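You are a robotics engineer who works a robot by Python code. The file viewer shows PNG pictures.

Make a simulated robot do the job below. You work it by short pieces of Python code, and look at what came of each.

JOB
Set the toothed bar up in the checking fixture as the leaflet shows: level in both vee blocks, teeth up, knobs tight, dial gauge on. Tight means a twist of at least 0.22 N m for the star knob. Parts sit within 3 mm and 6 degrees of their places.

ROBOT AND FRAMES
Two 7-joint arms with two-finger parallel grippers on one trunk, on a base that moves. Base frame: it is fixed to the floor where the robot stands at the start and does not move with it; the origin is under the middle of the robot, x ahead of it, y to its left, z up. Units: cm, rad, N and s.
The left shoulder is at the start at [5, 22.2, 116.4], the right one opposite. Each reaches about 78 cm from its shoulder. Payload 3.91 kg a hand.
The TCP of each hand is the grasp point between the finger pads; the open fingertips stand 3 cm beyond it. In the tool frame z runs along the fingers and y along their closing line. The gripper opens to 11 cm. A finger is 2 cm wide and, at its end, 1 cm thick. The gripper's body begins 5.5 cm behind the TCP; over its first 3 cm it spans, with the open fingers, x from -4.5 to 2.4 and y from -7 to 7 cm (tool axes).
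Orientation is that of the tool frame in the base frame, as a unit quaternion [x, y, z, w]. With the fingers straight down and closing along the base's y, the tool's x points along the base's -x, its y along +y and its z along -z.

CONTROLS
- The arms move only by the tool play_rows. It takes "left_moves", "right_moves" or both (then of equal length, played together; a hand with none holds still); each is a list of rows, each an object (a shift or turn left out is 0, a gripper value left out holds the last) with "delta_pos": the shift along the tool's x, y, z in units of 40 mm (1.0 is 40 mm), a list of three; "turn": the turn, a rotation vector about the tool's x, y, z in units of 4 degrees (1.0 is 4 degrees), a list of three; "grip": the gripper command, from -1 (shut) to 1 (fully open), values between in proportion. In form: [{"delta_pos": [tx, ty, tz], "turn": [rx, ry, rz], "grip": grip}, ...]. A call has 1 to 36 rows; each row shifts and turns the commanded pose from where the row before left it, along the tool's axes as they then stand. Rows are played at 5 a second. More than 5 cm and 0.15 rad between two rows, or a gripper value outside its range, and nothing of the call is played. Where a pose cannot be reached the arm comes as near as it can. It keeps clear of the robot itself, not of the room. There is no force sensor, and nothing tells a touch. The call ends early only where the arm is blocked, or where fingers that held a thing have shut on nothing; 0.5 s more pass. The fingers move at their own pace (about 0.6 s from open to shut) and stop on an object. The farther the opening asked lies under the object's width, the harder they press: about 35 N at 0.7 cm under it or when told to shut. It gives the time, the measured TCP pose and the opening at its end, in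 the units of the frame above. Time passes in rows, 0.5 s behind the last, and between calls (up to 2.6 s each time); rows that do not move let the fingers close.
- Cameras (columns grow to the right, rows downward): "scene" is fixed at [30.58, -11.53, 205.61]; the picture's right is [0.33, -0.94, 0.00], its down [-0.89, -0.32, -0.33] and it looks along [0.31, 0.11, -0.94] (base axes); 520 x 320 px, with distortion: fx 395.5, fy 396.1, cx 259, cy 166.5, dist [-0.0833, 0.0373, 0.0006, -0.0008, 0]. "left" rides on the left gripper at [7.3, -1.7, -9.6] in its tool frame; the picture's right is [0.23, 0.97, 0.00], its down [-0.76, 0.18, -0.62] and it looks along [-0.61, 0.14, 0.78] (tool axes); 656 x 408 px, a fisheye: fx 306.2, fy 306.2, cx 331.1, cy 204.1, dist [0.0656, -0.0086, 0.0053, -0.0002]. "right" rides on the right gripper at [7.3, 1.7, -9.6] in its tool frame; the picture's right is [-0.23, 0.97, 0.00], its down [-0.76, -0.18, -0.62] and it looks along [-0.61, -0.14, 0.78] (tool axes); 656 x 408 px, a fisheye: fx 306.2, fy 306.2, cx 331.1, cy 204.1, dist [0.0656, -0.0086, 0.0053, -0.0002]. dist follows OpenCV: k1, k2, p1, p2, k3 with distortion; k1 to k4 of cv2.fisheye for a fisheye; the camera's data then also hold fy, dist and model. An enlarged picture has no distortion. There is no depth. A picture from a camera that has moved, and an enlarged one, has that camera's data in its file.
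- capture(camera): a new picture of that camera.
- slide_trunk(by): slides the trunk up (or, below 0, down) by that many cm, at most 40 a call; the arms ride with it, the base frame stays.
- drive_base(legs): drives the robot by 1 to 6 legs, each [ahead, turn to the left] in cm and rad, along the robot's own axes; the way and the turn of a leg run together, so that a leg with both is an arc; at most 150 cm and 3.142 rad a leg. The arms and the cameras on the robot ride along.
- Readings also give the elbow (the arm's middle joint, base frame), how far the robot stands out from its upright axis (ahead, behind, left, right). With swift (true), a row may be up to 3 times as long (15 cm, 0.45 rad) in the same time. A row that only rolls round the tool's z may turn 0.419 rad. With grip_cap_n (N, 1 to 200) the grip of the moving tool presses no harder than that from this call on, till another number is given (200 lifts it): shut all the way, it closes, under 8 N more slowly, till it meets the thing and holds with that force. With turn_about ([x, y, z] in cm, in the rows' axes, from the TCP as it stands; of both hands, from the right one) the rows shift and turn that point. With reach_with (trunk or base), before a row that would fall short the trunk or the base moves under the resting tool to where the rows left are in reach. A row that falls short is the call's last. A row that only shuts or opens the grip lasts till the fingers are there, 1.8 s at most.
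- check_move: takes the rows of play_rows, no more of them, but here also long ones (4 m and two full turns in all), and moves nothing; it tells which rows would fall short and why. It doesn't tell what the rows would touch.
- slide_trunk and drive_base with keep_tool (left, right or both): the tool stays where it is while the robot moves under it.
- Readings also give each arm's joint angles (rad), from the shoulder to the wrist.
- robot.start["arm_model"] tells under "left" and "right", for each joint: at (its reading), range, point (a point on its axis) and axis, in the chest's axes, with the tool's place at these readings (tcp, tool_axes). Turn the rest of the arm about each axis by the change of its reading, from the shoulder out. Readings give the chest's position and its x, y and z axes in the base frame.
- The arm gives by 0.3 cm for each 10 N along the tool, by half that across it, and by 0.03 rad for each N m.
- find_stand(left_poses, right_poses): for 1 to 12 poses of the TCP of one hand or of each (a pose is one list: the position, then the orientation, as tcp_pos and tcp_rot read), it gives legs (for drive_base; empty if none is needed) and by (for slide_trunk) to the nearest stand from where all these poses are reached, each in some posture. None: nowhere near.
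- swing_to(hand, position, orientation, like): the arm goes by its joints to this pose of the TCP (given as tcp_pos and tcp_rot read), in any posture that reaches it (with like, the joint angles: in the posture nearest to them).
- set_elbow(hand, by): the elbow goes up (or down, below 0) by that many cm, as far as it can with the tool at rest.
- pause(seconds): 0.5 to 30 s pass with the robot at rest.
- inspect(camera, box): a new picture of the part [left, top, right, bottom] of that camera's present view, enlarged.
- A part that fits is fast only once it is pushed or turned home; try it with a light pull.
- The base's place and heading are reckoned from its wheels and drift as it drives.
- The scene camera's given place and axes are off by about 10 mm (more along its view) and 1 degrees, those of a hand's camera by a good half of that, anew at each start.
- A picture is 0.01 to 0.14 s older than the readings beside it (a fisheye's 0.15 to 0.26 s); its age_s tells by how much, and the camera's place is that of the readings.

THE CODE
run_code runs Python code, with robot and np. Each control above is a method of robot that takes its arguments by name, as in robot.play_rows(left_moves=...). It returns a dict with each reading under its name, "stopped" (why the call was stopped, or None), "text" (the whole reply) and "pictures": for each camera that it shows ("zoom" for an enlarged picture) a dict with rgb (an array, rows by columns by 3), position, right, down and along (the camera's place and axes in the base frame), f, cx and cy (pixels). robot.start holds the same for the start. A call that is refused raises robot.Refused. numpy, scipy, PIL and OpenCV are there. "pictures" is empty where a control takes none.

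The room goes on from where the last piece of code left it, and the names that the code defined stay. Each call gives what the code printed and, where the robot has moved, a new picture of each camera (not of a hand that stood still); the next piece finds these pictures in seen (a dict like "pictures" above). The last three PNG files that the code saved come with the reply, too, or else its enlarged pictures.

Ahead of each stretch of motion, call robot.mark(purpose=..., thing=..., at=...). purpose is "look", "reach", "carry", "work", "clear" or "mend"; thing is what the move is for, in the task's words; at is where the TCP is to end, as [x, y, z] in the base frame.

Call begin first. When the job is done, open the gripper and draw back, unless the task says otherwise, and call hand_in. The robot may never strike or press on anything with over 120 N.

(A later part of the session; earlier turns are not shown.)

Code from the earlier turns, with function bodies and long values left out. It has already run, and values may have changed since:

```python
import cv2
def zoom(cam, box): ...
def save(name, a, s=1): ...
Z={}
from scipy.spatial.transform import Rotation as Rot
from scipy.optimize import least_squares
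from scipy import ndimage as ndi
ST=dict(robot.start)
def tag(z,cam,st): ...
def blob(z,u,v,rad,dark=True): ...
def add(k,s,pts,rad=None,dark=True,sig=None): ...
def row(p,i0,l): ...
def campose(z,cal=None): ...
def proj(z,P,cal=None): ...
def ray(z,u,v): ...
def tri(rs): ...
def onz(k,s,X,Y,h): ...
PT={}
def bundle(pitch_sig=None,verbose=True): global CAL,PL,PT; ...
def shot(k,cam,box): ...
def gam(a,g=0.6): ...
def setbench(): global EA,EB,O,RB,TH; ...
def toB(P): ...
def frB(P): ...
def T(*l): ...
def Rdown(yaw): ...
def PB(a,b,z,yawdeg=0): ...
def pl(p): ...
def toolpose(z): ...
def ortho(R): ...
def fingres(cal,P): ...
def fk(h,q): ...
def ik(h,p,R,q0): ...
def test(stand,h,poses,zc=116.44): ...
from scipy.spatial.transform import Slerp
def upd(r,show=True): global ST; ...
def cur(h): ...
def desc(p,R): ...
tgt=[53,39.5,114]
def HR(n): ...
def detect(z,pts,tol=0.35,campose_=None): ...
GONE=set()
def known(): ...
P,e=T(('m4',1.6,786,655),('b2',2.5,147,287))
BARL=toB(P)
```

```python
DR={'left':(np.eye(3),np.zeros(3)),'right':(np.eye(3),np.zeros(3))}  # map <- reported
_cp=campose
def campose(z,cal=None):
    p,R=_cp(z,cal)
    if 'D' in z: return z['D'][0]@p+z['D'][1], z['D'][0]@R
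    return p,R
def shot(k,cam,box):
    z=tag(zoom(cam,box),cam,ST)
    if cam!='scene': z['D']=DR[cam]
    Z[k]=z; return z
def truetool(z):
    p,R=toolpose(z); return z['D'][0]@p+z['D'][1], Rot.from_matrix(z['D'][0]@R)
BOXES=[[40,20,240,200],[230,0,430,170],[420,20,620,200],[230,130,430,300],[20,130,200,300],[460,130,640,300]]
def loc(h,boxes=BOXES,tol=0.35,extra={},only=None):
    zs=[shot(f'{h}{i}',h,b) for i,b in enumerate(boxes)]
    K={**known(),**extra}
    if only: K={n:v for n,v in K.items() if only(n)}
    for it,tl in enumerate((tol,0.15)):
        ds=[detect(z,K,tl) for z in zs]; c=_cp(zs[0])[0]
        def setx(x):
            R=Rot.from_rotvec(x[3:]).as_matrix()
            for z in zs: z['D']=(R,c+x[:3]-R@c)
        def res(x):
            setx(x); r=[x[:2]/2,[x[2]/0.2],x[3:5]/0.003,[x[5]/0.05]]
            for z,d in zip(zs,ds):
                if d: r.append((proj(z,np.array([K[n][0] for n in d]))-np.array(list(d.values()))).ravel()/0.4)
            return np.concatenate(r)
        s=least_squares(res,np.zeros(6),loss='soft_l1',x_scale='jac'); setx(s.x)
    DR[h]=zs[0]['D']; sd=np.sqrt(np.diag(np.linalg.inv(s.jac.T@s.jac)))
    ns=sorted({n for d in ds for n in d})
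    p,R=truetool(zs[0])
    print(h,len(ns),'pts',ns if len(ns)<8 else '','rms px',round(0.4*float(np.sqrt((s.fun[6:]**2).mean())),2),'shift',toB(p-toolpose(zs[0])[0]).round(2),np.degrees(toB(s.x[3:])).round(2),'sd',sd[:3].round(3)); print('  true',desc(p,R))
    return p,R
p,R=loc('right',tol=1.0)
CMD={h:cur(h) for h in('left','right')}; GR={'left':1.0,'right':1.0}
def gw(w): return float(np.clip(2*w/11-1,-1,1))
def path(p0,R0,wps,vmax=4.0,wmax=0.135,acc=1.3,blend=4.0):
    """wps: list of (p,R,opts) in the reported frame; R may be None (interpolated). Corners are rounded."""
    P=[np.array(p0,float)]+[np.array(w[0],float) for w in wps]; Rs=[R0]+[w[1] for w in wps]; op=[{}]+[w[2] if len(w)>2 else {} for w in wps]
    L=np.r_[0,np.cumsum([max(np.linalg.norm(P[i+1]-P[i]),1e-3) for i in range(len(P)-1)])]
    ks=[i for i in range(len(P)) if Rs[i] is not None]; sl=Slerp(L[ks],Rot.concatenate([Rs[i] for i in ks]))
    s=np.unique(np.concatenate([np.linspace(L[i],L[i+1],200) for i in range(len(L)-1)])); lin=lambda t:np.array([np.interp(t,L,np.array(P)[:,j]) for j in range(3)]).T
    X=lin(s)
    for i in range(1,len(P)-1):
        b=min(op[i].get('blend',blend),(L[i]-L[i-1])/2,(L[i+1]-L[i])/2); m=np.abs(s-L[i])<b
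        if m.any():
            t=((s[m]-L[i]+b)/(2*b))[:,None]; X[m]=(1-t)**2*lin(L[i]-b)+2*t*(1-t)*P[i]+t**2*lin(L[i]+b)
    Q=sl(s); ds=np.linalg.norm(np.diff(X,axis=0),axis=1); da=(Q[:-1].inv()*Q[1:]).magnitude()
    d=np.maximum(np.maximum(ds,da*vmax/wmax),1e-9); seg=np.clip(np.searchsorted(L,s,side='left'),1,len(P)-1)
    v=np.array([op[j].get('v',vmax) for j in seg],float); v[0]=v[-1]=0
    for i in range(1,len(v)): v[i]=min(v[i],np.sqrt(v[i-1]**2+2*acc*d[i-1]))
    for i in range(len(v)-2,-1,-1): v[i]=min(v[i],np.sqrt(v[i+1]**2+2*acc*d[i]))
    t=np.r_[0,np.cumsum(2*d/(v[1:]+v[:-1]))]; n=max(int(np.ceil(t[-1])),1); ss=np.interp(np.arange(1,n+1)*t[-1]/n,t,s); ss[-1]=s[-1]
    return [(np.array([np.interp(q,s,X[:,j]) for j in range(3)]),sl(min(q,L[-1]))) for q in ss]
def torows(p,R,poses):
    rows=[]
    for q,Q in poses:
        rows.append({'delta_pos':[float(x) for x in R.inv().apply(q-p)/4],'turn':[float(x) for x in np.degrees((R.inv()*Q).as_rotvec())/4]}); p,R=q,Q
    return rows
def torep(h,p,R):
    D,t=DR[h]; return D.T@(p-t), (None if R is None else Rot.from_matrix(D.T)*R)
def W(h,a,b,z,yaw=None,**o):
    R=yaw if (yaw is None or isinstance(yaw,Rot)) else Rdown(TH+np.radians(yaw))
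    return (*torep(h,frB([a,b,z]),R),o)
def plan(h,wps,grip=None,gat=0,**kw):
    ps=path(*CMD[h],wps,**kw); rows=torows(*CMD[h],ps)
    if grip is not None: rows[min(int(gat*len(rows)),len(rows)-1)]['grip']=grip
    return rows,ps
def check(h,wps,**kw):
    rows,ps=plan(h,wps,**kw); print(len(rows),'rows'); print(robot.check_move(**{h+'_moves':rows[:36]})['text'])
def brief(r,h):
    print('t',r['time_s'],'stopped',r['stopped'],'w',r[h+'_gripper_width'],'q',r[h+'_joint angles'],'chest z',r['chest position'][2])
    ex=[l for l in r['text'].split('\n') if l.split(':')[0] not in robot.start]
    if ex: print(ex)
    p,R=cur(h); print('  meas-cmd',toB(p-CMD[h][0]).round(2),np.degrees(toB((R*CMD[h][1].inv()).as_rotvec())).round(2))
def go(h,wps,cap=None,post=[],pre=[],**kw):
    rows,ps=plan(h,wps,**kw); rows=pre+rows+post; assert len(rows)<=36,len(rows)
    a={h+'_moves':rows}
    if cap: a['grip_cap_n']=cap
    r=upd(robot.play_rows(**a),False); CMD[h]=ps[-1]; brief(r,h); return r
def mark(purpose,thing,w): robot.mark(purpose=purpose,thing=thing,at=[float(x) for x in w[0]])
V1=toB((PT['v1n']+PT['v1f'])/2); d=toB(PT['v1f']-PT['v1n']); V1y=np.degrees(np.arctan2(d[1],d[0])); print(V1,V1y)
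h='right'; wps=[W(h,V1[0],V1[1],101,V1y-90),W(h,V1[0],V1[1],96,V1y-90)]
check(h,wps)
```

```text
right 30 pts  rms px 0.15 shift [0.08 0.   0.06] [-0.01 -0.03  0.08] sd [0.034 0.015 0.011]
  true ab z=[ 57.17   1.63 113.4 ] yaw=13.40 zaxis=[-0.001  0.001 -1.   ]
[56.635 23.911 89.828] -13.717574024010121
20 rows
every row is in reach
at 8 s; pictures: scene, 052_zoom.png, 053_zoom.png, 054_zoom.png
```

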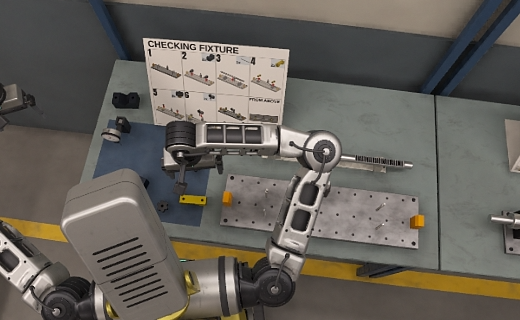

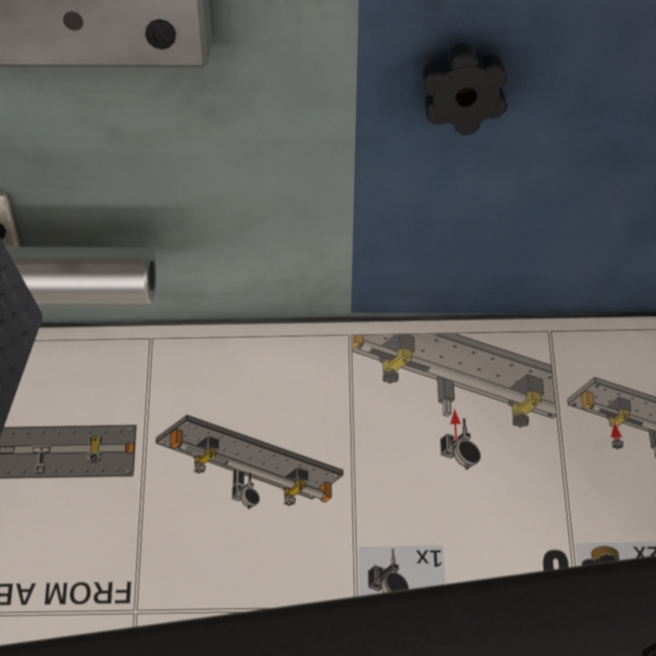

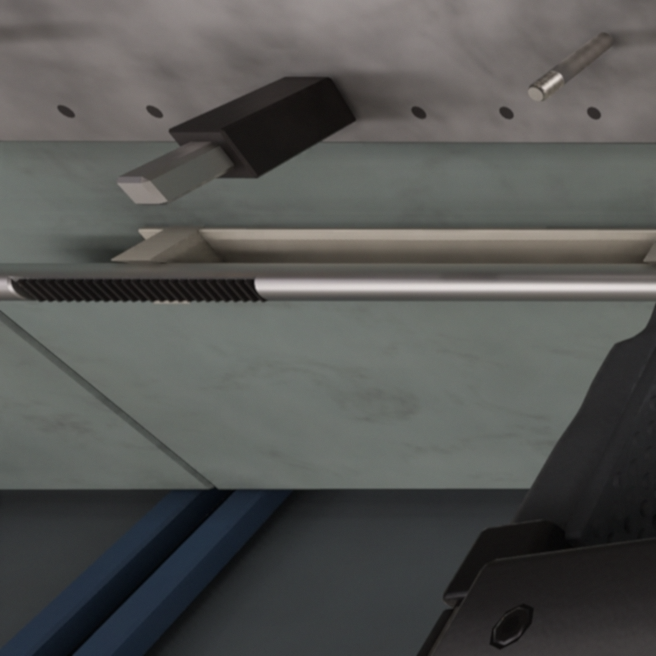

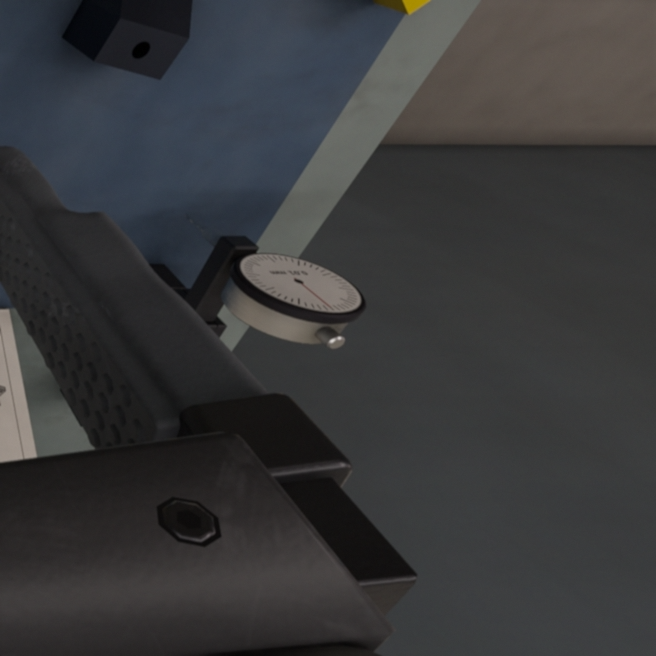

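```python
mark('reach','near vee block',W(h,V1[0],V1[1],90,V1y-90))
r=go(h,wps)
p,R=loc(h)
save('a.png',gam(Z['right1']['rgb']))
```

```text
t 12.3 stopped None w 11.03 q [1.806, -0.286, -1.895, 1.23, -1.216, 1.292, 0.332] chest z 116.34
["right joints allow a turn about the tool's z of: [2.793, -3.316]"]
  meas-cmd [ 0.02 -0.13 -0.05] [-0.15 -0.2   0.01]
right 5 pts ['c1n', 'c2l', 'k1', 'v1f', 'v1n'] rms px 0.08 shift [ 0.25  0.29 -0.  ] [0.03 0.15 0.12] sd [0.033 0.014 0.018]
  true ab z=[56.85 24.07 95.89] yaw=-103.68 zaxis=[ 0.001 -0.002 -1.   ]
at 12 s; pictures: scene, right, a.png
```

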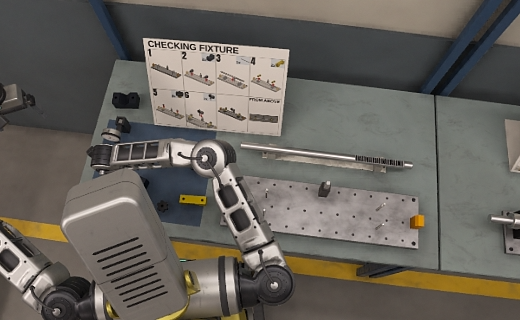

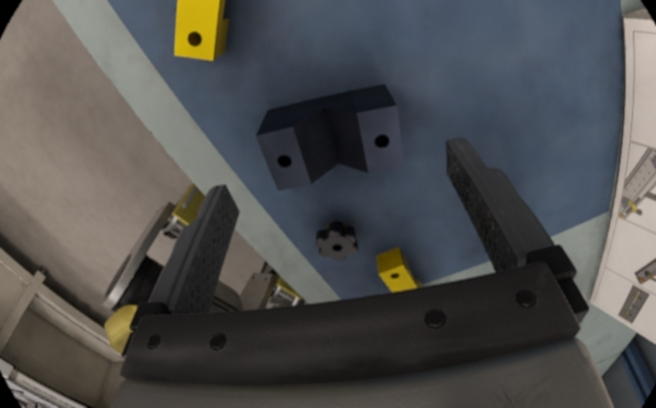

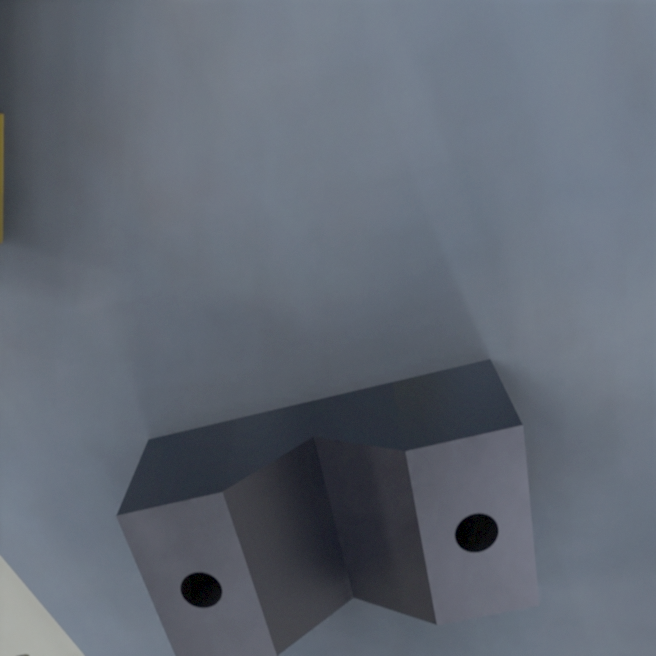

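```python
OFF={}
def setoff(h,p,R): OFF[h]=(p-CMD[h][0], R*CMD[h][1].inv())
def W(h,a,b,z,yaw=None,**o):
    R=yaw if (yaw is None or isinstance(yaw,Rot)) else Rdown(TH+np.radians(yaw))
    return (frB([a,b,z])-OFF[h][0], None if R is None else OFF[h][1].inv()*R, o)
setoff(h,p,R)
r=go(h,[W(h,V1[0],V1[1],90.0,V1y-90,v=2.0)],post=[{'grip':-1.0}])
p,R=loc(h,only=lambda n:not n.startswith('v1'))
shot('held','right',[210,130,470,310]); save('a.png',gam(Z['held']['rgb'],0.5),1.6)
```

```text
t 14.6 stopped None w 7.99 q [1.698, -0.305, -1.984, 1.223, -1.29, 1.19, 0.353] chest z 116.34
["right joints allow a turn about the tool's z of: [2.618, -3.316]"]
  meas-cmd [-0.06 -0.12  0.01] [ 0.26 -0.22  0.03]
right 1 pts ['c1n'] rms px 0.0 shift [ 0.32  0.25 -0.  ] [ 0.   -0.   -0.08] sd [0.141 0.377 0.2  ]
  true ab z=[56.63 23.87 90.06] yaw=-103.90 zaxis=[ 0.003  0.007 -1.   ]
at 15 s; pictures: scene, right, a.png
```

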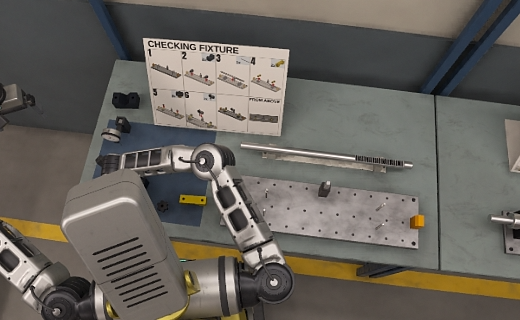

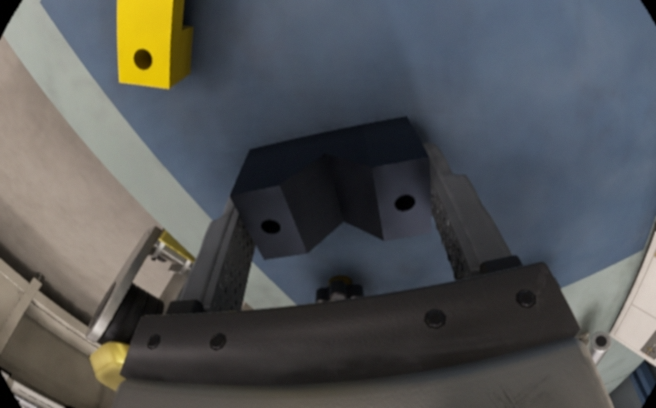

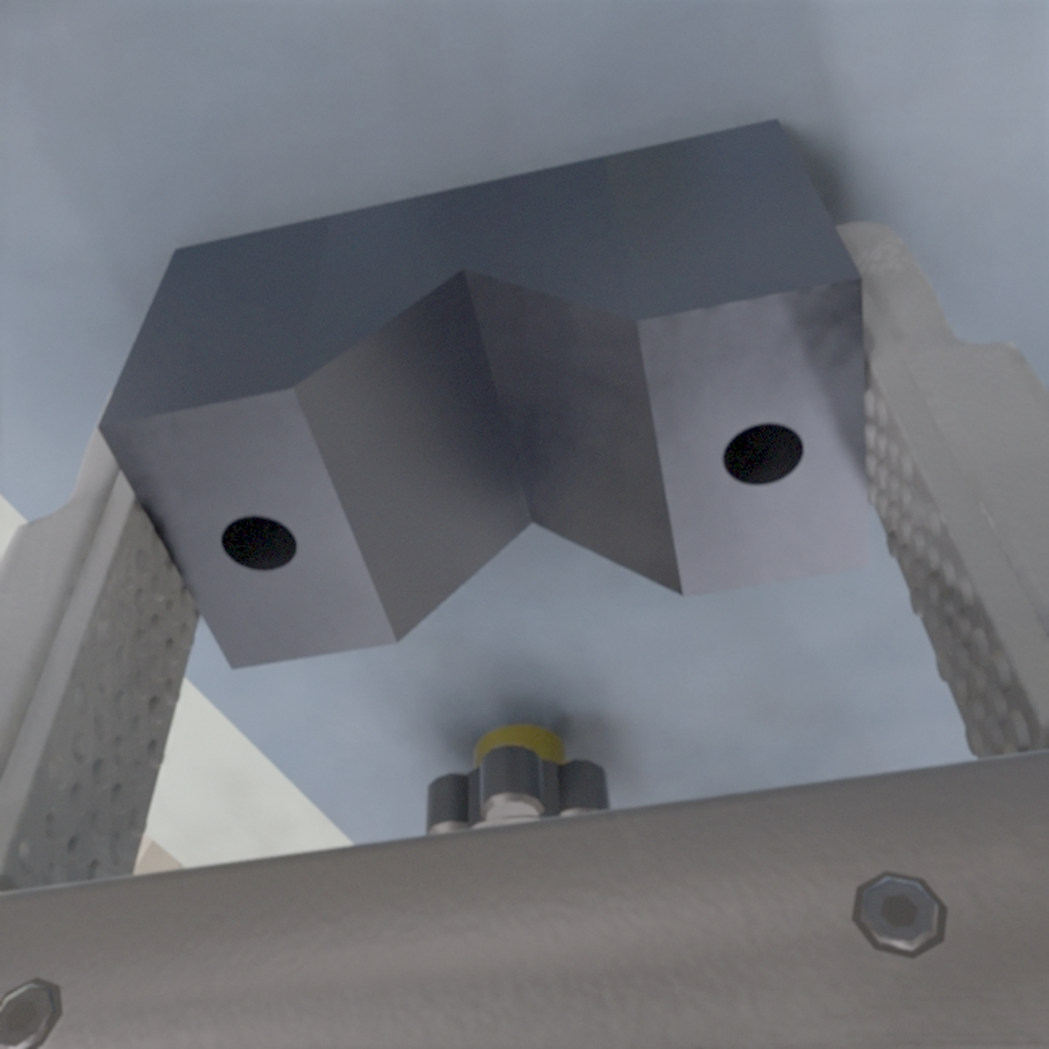

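```python
SR=toB((PT['sRf']+PT['sRn'])/2); SL=toB((PT['sLf']+PT['sLn'])/2); ZP=PT['hm5'][2]; print(SR,SL,ZP)
wps=[W(h,V1[0],V1[1],98,V1y-90,v=3),W(h,58,0,106.5,None,blend=10),W(h,58,-40,106.5,-90),W(h,SR[0],SR[1],106,-90),W(h,SR[0],SR[1],101.2,-90,v=2)]
rows,ps=plan(h,wps); t=robot.check_move(right_moves=rows)['text']; print(len(rows),t)
if 'every row' in t:
    mark('carry','near vee block',W(h,SR[0],SR[1],92.2))
    GONE|={'v1n','v1f'}
    r=go(h,wps)
    p,R=loc(h,tol=0.8)
    shot('held','right',[170,80,500,310]); save('a.png',gam(Z['held']['rgb'],0.5),1.6)
```

```text
[ 56.619 -50.37   95.231] [ 56.611 -16.356  95.231] 88.05740930732716
26 every row is in reach
t 20.7 stopped None w 7.99 q [1.581, 2.051, -1.449, 1.847, -1.536, 1.698, -1.532] chest z 116.47
["right joints allow a turn about the tool's z of: [4.538, -1.396]"]
  meas-cmd [-0.08 -0.23  0.08] [ 0.24 -0.03 -0.2 ]
right 7 pts ['hf8', 'hf9', 'hm7', 'hm8', 'hn6', 'hn7', 'hn8'] rms px 0.12 shift [ 0.31  0.16 -0.18] [-0.05  0.01  0.13] sd [0.049 0.056 0.017]
  true ab z=[ 56.58 -50.6  101.15] yaw=-90.18 zaxis=[-0.001  0.005 -1.   ]
at 21 s; pictures: scene, right, a.png
```

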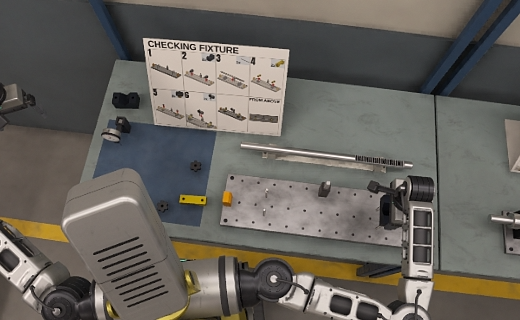

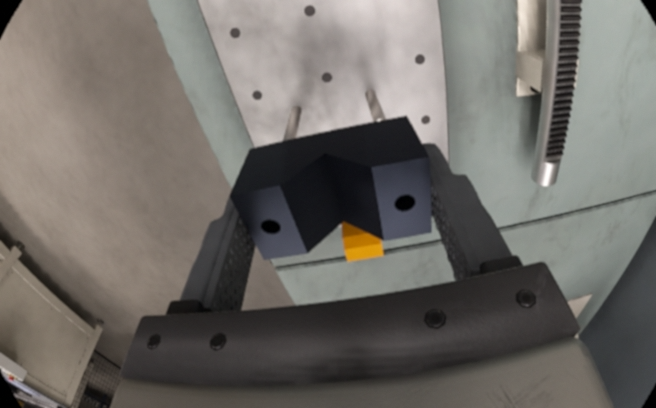

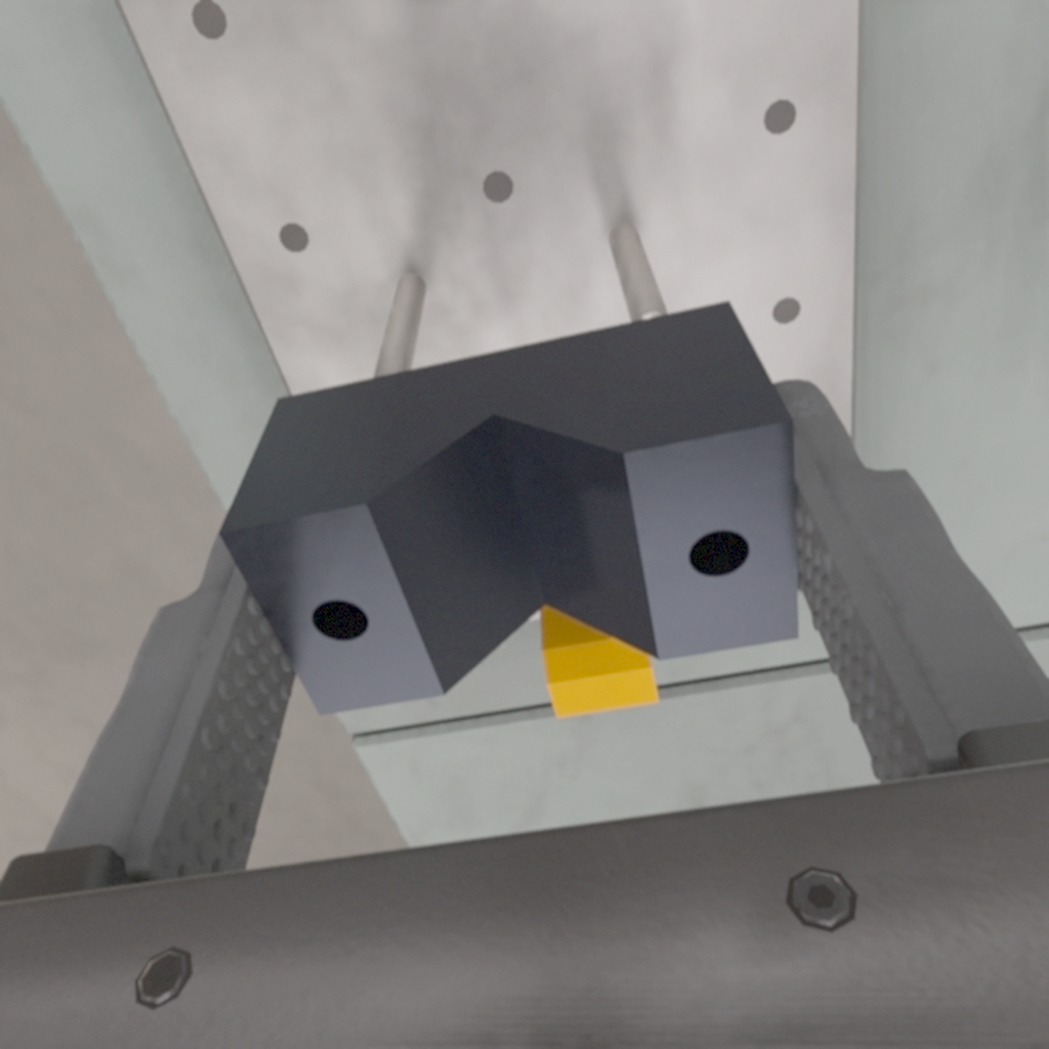

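```python
def vee_edges(H=4.0,n=1.8):
    return [((-4,2,-H),(4,2,-H)),((-4,2,0),(-n,2,0)),((n,2,0),(4,2,0)),((-4,-2,0),(-n,-2,0)),((n,-2,0),(4,-2,0)),((-n,2,0),(-n,-2,0)),((n,2,0),(n,-2,0)),((-4,2,0),(-4,2,-H)),((4,2,0),(4,2,-H)),((-n,-2,0),(0,-2,-n)),((n,-2,0),(0,-2,-n))]
def fitmodel(z,edgef,par,p0,R0,holes=[],hr=0.46,srch=(14,5,3),psig=0.05,tsig=0.05,draw='a.png',g=0.5):
    img=np.stack([ndi.gaussian_filter(z['rgb'][...,c].astype(float),0.8) for c in range(3)],-1)
    x=np.r_[np.zeros(6),par]; par=np.array(par,float)
    def pose(x): return p0+x[:3], Rot.from_rotvec(RB@x[3:6])*R0
    for S in srch:
        p,R=pose(x); ob=[]
        for i,(A,B) in enumerate(edgef(*x[6:])):
            a,b=proj(z,p+R.apply(np.array([A,B],float))); L=np.linalg.norm(b-a); t=(b-a)/L; nn=np.array([-t[1],t[0]])
            for f in np.linspace(.12,.88,int(np.clip(L/10,3,12))):
                c=a+f*(b-a); ds=np.arange(-S,S+.01,.25); Q=c+ds[:,None,None]*nn+np.arange(-3,4)[None,:,None]*t
                if Q.min()<1 or Q[...,0].max()>img.shape[1]-2 or Q[...,1].max()>img.shape[0]-2: continue
                pr=np.stack([ndi.map_coordinates(img[...,k],[Q[...,1],Q[...,0]],order=1).mean(1) for k in range(3)],-1)
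                gr=np.linalg.norm(ndi.gaussian_filter1d(pr,2,axis=0,order=1),axis=1); j=gr.argmax()
                if 0<j<len(ds)-1 and gr[j]>0.25: ob.append((i,c+ds[j]*nn))
        hd=detect(z,{i:(p+R.apply(q),hr) for i,q in enumerate(holes)},0.5)
        ei=np.array([o[0] for o in ob]); eu=np.array([o[1] for o in ob])
        def res(x):
            p,R=pose(x); E=np.array(edgef(*x[6:]),float); U=proj(z,p+R.apply(E.reshape(-1,3))).reshape(-1,2,2)[ei]
            t=U[:,1]-U[:,0]; t/=np.linalg.norm(t,axis=1)[:,None]; d=eu-U[:,0]
            r=[(t[:,0]*d[:,1]-t[:,1]*d[:,0])/0.6,(x[6:]-par)/psig,x[3:5]/tsig]
            for i,u in hd.items(): r.append((proj(z,p+R.apply(holes[i]))-u)/0.12)
            return np.concatenate(r)
        s=least_squares(res,x,loss='cauchy' if S<10 else 'soft_l1',f_scale=1.5,x_scale='jac'); x=s.x
    p,R=pose(x)
    print('fit',toB(p).round(3),'rot(a,b,z)deg',np.degrees(toB((R*Rot.from_matrix(RB).inv()).as_rotvec())).round(2),'par',x[6:],'n',len(ob),len(hd),'med px',round(float(np.median(np.abs(s.fun[:len(ob)]))*.6),2))
    if draw: overlay(z,[(p+R.apply(A),p+R.apply(B)) for A,B in edgef(*x[6:])]+studlines(z),draw,g)
    return p,R
def studlines(z):
    L=[]; c=campose(z)[0]
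    for n in('sLf','sLn','sRf','sRn'):
        P=PT[n]; d=np.cross(P-c,[0,0,1]); d*=0.4/np.linalg.norm(d)
        for s in(1,-1): L.append((P+s*d,np.r_[P[:2],ZP]+s*d))
    return L
def overlay(z,lines,name,g=0.5,s=1.6):
    im=cv2.resize(gam(z['rgb'],g).astype(np.uint8),None,fx=s,fy=s,interpolation=cv2.INTER_CUBIC); c,R=campose(z)
    for A,B in lines:
        if min((A-c)@R[:,2],(B-c)@R[:,2])<1: continue
        a,b=np.round(((proj(z,np.array([A,B]))+.5)*s-.5)*16).astype(int); cv2.line(im,tuple(map(int,a)),tuple(map(int,b)),(255,0,0),1,cv2.LINE_AA,4)
    save(name,im)
RBr=Rot.from_matrix(RB)
po,Ro=fitmodel(Z['held'],vee_edges,[4.0,1.8],p-[0,0,.2],RBr,holes=[(2.9,0,0),(-2.9,0,0)])
print('in tool',R.inv().apply(po-p))
for s,n in((1,'sRf'),(-1,'sRn')): print(n,toB(po+Ro.apply([2.9*s,0,-4])-PT[n]))
```

```text
fit [ 56.558 -50.567 101.032] rot(a,b,z)deg [-0.11  0.09 -0.28] par [3.984 1.798] n 101 2 med px 0.17
in tool [ 0.032 -0.021  0.121]
sRf [-0.082 -0.203  1.464]
sRn [-0.054 -0.206  2.138]
at 21 s; pictures: a.png
```

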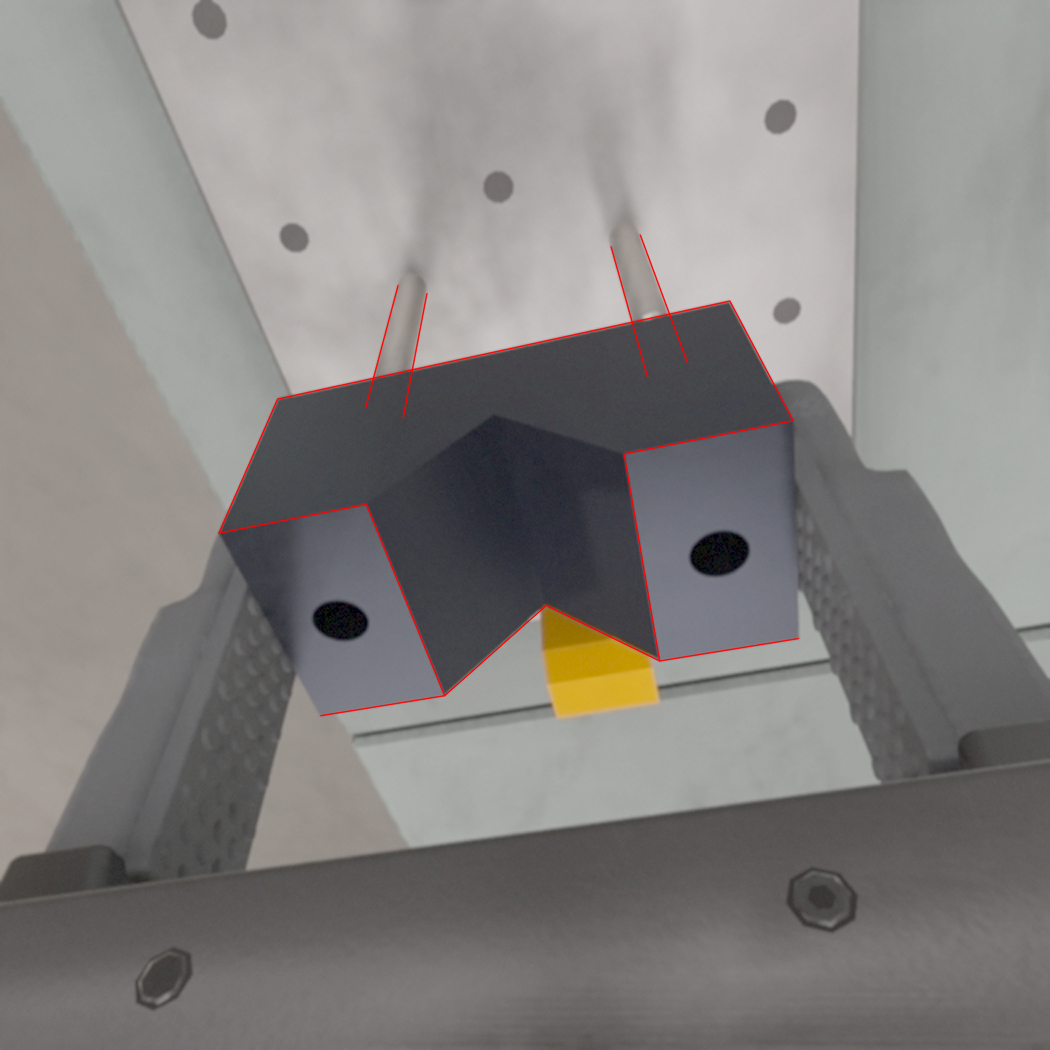

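```python
C0=toB(PT['hm5'])
for n,da,db in(('sLf',2.9,17),('sLn',-2.9,17),('sRf',2.9,-17),('sRn',-2.9,-17)): PT[n]=frB([C0[0]+da,C0[1]+db,PT[n][2]])
SR=C0+[0,-17,0]; SL=C0+[0,17,0]
def WO(h,po,Ro,tgt,Rt=None,**o):
    # waypoint that takes the held object from (po,Ro) to tgt (bench) with rotation Rt
    dR=(RBr if Rt is None else Rt)*Ro.inv(); pt=CMD[h][0]+OFF[h][0]
    return (frB(tgt)+dR.apply(pt-po)-OFF[h][0], dR*CMD[h][1], o)
setoff(h,p,R); INT=(R.inv().apply(po-p),R.inv()*Ro)
def meas(h,edgef,par,S,H,tol=0.35,box=[170,80,500,310],**kw):
    p,R=loc(h,tol=tol,only=lambda n:n[0]=='h'); setoff(h,p,R); z=shot('held',h,box)
    po,Ro=fitmodel(z,edgef,par,p+R.apply(INT[0]),R*INT[1],holes=[(2.9,0,0),(-2.9,0,0)],**kw)
    print('in tool',R.inv().apply(po-p))
    for s,n in((1,'f'),(-1,'n')): print('  hole bottom - stud top',n,toB(po+Ro.apply([2.9*s,0,-H])-PT['s'+S+n]))
    return p,R,po,Ro
r=go(h,[WO(h,po,Ro,[SR[0],SR[1],99.8])])
p,R,po,Ro=meas(h,vee_edges,[4,1.8],'R',4)
```

```text
t 21.4 stopped None w 7.99 q [1.571, 2.053, -1.484, 1.861, -1.541, 1.655, -1.532] chest z 116.47
["right joints allow a turn about the tool's z of: [4.538, -1.396]"]
  meas-cmd [-0.18 -0.13 -0.04] [0.08 0.05 0.06]
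right 7 pts ['hf8', 'hf9', 'hm7', 'hm8', 'hn6', 'hn7', 'hn8'] rms px 0.11 shift [0.4  0.16 0.25] [-0.02  0.06 -0.34] sd [0.046 0.051 0.017]
  true ab z=[ 56.62 -50.27 100.23] yaw=-90.12 zaxis=[-0.001  0.005 -1.   ]
fit [ 56.597 -50.235 100.11 ] rot(a,b,z)deg [-0.11  0.11 -0.21] par [3.984 1.797] n 101 2 med px 0.18
in tool [ 0.031 -0.022  0.123]
  hole bottom - stud top f [-0.018  0.083  0.542]
  hole bottom - stud top n [-0.017  0.105  1.217]
at 21 s; pictures: scene, right, a.png
```

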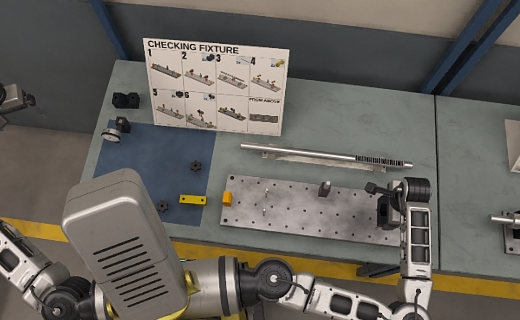

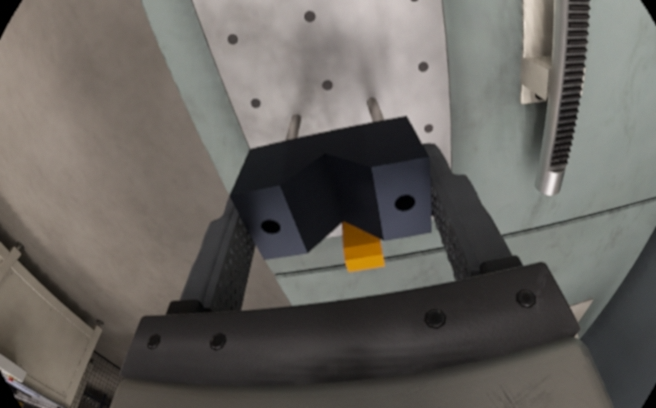

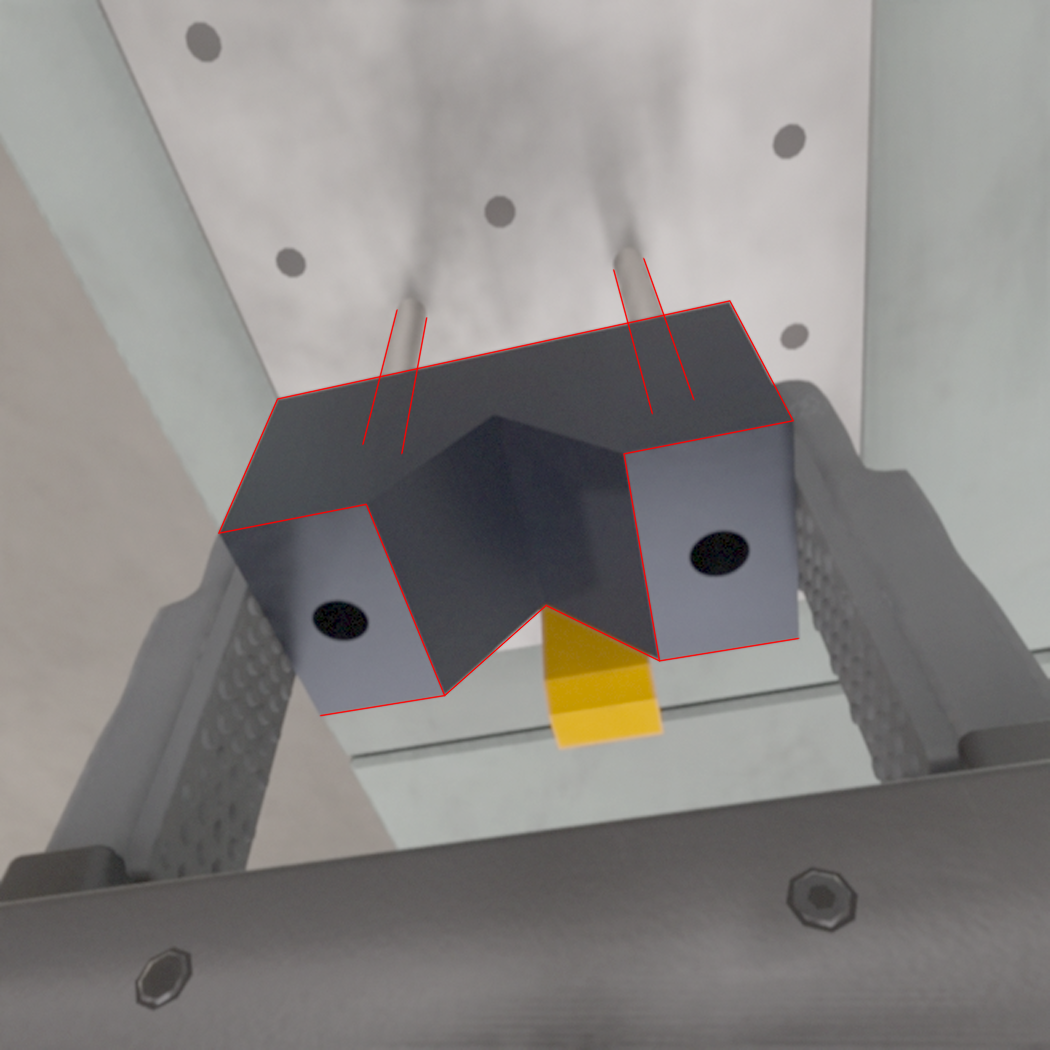

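```python
p,R,po,Ro=meas(h,vee_edges,[4,1.8],'R',4,draw=None); print(Z['held']['age_s'])
def tiny(): save('t.png',np.zeros((8,8,3)))
tiny()
```

```text
right 7 pts ['hf8', 'hf9', 'hm7', 'hm8', 'hn6', 'hn7', 'hn8'] rms px 0.11 shift [0.4  0.16 0.25] [-0.02  0.05 -0.34] sd [0.046 0.051 0.017]
  true ab z=[ 56.62 -50.27 100.23] yaw=-90.12 zaxis=[-0.001  0.005 -1.   ]
fit [ 56.598 -50.235 100.109] rot(a,b,z)deg [-0.12  0.11 -0.22] par [3.985 1.797] n 101 2 med px 0.17
in tool [ 0.031 -0.022  0.124]
  hole bottom - stud top f [-0.017  0.082  0.541]
  hole bottom - stud top n [-0.017  0.104  1.216]
0.173
at 21 s; pictures: t.png
```

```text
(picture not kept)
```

```python
r=upd(robot.pause(seconds=0.5),False); brief(r,h)
p,R,po,Ro=meas(h,vee_edges,[4,1.8],'R',4,draw=None); tiny()
```

```text
t 21.9 stopped None w 7.99 q [1.571, 2.053, -1.484, 1.859, -1.541, 1.656, -1.534] chest z 116.47
  meas-cmd [-0.19 -0.14  0.01] [0.1  0.04 0.04]
right 7 pts ['hf8', 'hf9', 'hm7', 'hm8', 'hn6', 'hn7', 'hn8'] rms px 0.12 shift [ 0.42  0.16 -0.06] [0.01 0.05 0.13] sd [0.045 0.049 0.016]
  true ab z=[ 56.63 -50.29  99.97] yaw=-89.67 zaxis=[-0.001  0.006 -1.   ]
fit [ 56.606 -50.252  99.845] rot(a,b,z)deg [-0.09  0.09  0.24] par [3.984 1.798] n 101 2 med px 0.04
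in tool [ 0.032 -0.022  0.121]
  hole bottom - stud top f [-0.007  0.09   0.277]
  hole bottom - stud top n [-0.007  0.066  0.951]
at 22 s; pictures: scene, t.png
```

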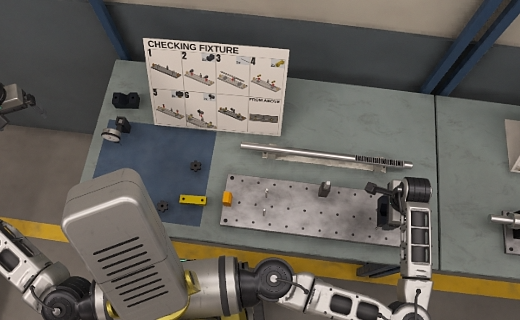

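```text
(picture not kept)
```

```python
REST=[{'delta_pos':[0,0,0]}]*2
r=go(h,[WO(h,po,Ro,[SR[0],SR[1],99.7],v=0.2,blend=0.05),WO(h,po,Ro,[SR[0],SR[1],98.4],v=0.4)],post=REST)
p,R,po,Ro=meas(h,vee_edges,[4,1.8],'R',4,draw=None); tiny()
```

```text
t 23.4 stopped None w 7.99 q [1.56, 2.059, -1.527, 1.866, -1.553, 1.599, -1.529] chest z 116.47
["right joints allow a turn about the tool's z of: [4.538, -1.396]"]
  meas-cmd [-0.2  -0.13 -0.12] [-0.04 -0.27 -0.15]
right 8 pts  rms px 0.15 shift [ 0.41  0.2  -0.  ] [0.06 0.22 0.1 ] sd [0.047 0.044 0.015]
  true ab z=[ 56.61 -50.32  98.45] yaw=-90.12 zaxis=[ 0.003  0.006 -1.   ]
fit [ 56.593 -50.293  98.329] rot(a,b,z)deg [-0.1  -0.12 -0.23] par [3.988 1.798] n 102 2 med px 0.16
in tool [ 0.031 -0.021  0.123]
  hole bottom - stud top f [-0.006  0.024 -1.227]
  hole bottom - stud top n [-0.006  0.048 -0.575]
at 23 s; pictures: scene, right, t.png
```

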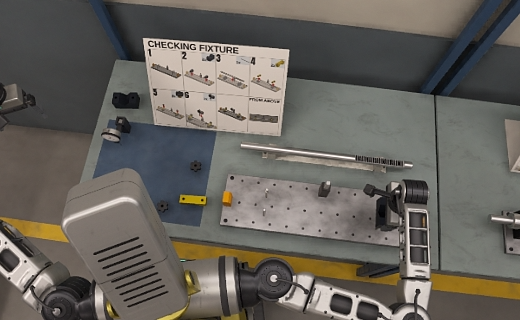

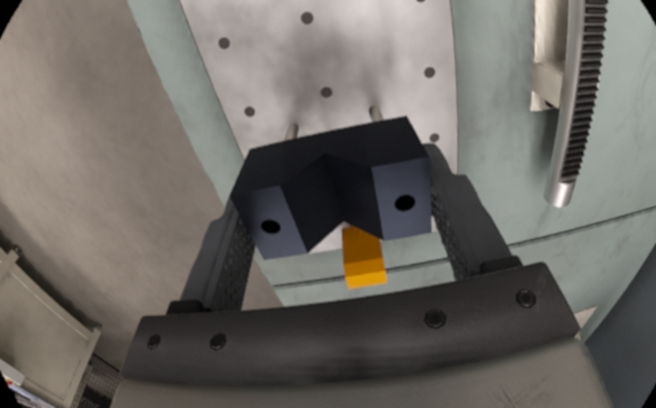

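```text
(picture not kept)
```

```python
def DZ(h,dz,**o): return (CMD[h][0]+[0,0,dz],CMD[h][1],o)
dz=ZP+4-po[2]
r=go(h,[DZ(h,dz+0.8,v=1.2),DZ(h,dz-0.2,v=0.5)],post=REST)
p,R,po,Ro=meas(h,vee_edges,[4,1.8],'R',4); print('top above plate',po[2]-ZP)
```

```text
t 25.5 stopped None w 7.99 q [1.559, 2.042, -1.733, 1.847, -1.607, 1.4, -1.527] chest z 116.35
["right joints allow a turn about the tool's z of: [4.538, -1.396]"]
  meas-cmd [-0.16 -0.11  0.04] [ 0.14  0.13 -0.02]
right 7 pts ['hf7', 'hf8', 'hm10', 'hm7', 'hn10', 'hn7', 'hn8'] rms px 0.17 shift [0.41 0.16 0.  ] [-0.03 -0.02  0.03] sd [0.026 0.014 0.012]
  true ab z=[ 56.65 -50.34  92.15] yaw=-90.07 zaxis=[ 0.     0.007 -1.   ]
fit [ 56.628 -50.311  92.02 ] rot(a,b,z)deg [ 0.24 -0.   -0.15] par [3.984 1.797] n 101 0 med px 0.2
in tool [ 0.028 -0.021  0.126]
  hole bottom - stud top f [ 0.021  0.035 -7.543]
  hole bottom - stud top n [ 0.021  0.05  -6.879]
top above plate 3.962103892651413
at 26 s; pictures: scene, right, a.png
```

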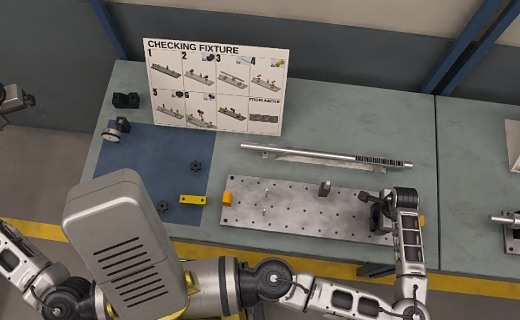

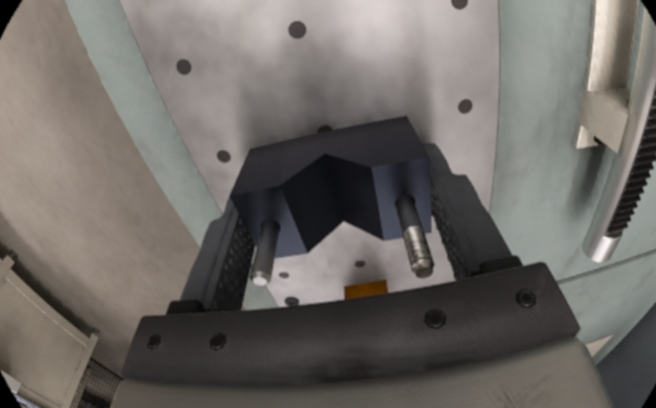

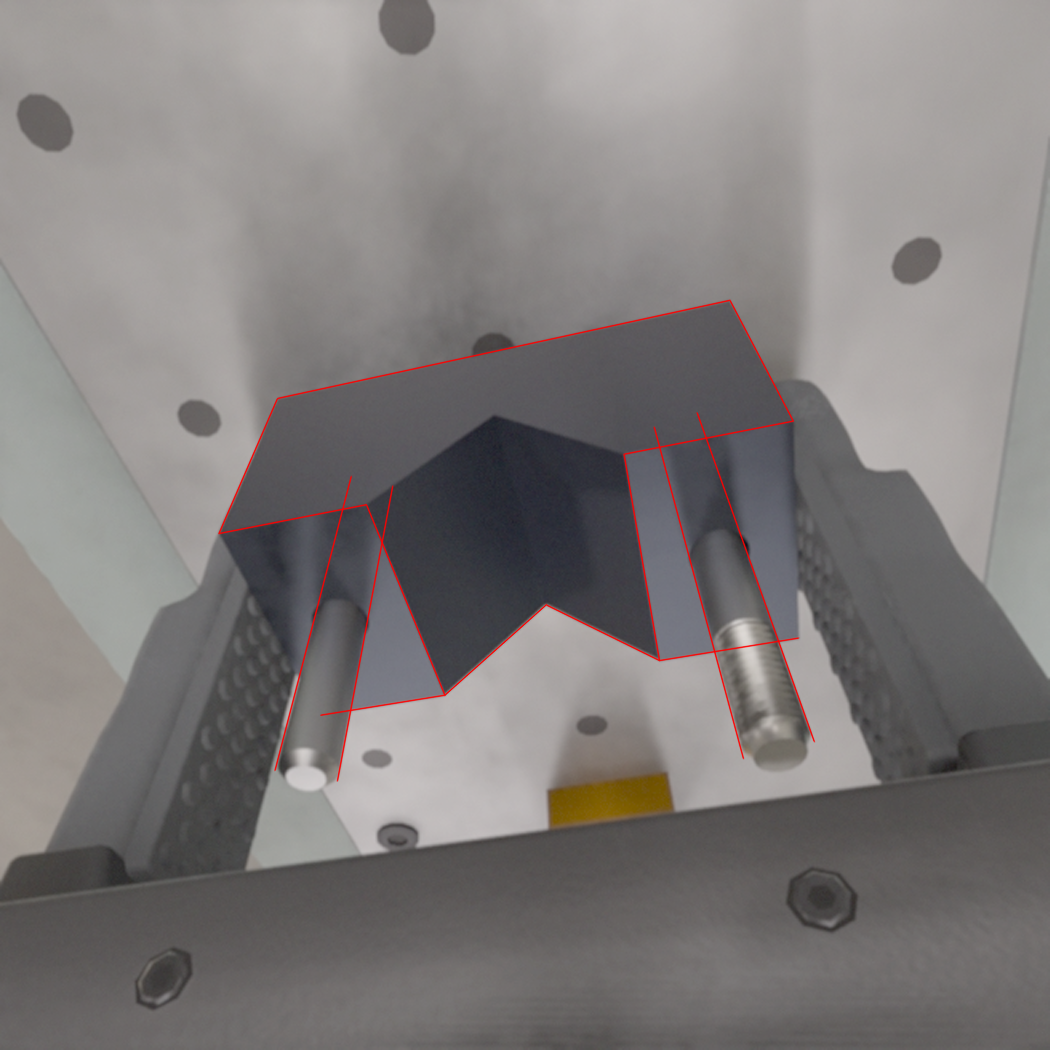

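```python
def onvert(z,s,X,Y,P):
    c,d=ray(z,(X+.5)/s-.5,(Y+.5)/s-.5); t=((P-c)[:2]@d[:2])/(d[:2]@d[:2]); return c+t*d
print('stud tops',toB(onvert(Z['held'],1.6,780,753,PT['sRf'])),toB(onvert(Z['held'],1.6,306,778,PT['sRn'])),'thread start',toB(onvert(Z['held'],1.6,745,634,PT['sRf'])))
wps=[DZ(h,12,blend=4),W(h,66,-36,108,-90)]
mark('clear','near vee block',wps[-1])
r=go(h,wps,pre=[{'grip':gw(10.2)}],post=REST)
p,R=loc(h,only=lambda n:n[0]=='h'); setoff(h,p,R)
shot('hip','right',[30,60,200,300]); save('a.png',gam(Z['hip']['rgb']),1.4)
shot('teeth','right',[360,130,480,290]); save('b.png',gam(Z['teeth']['rgb'],0.8),1.6)
```

```text
stud tops [ 59.517 -50.335  95.61 ] [ 53.714 -50.341  94.937] thread start [ 59.543 -50.331  93.692]
t 29.3 stopped None w 10.2 q [1.531, 1.574, -1.178, 1.88, -1.463, 1.909, -1.012] chest z 116.57
["right joints allow a turn about the tool's z of: [4.014, -1.92]"]
  meas-cmd [-0.27 -0.2   0.07] [-0.01  0.21 -0.19]
right 17 pts  rms px 0.09 shift [ 0.42  0.22 -0.05] [-0.1  -0.08  0.13] sd [0.041 0.027 0.023]
  true ab z=[ 65.9  -36.02 107.98] yaw=-90.06 zaxis=[-0.    -0.004 -1.   ]
at 29 s; pictures: scene, right, a.png, b.png
```

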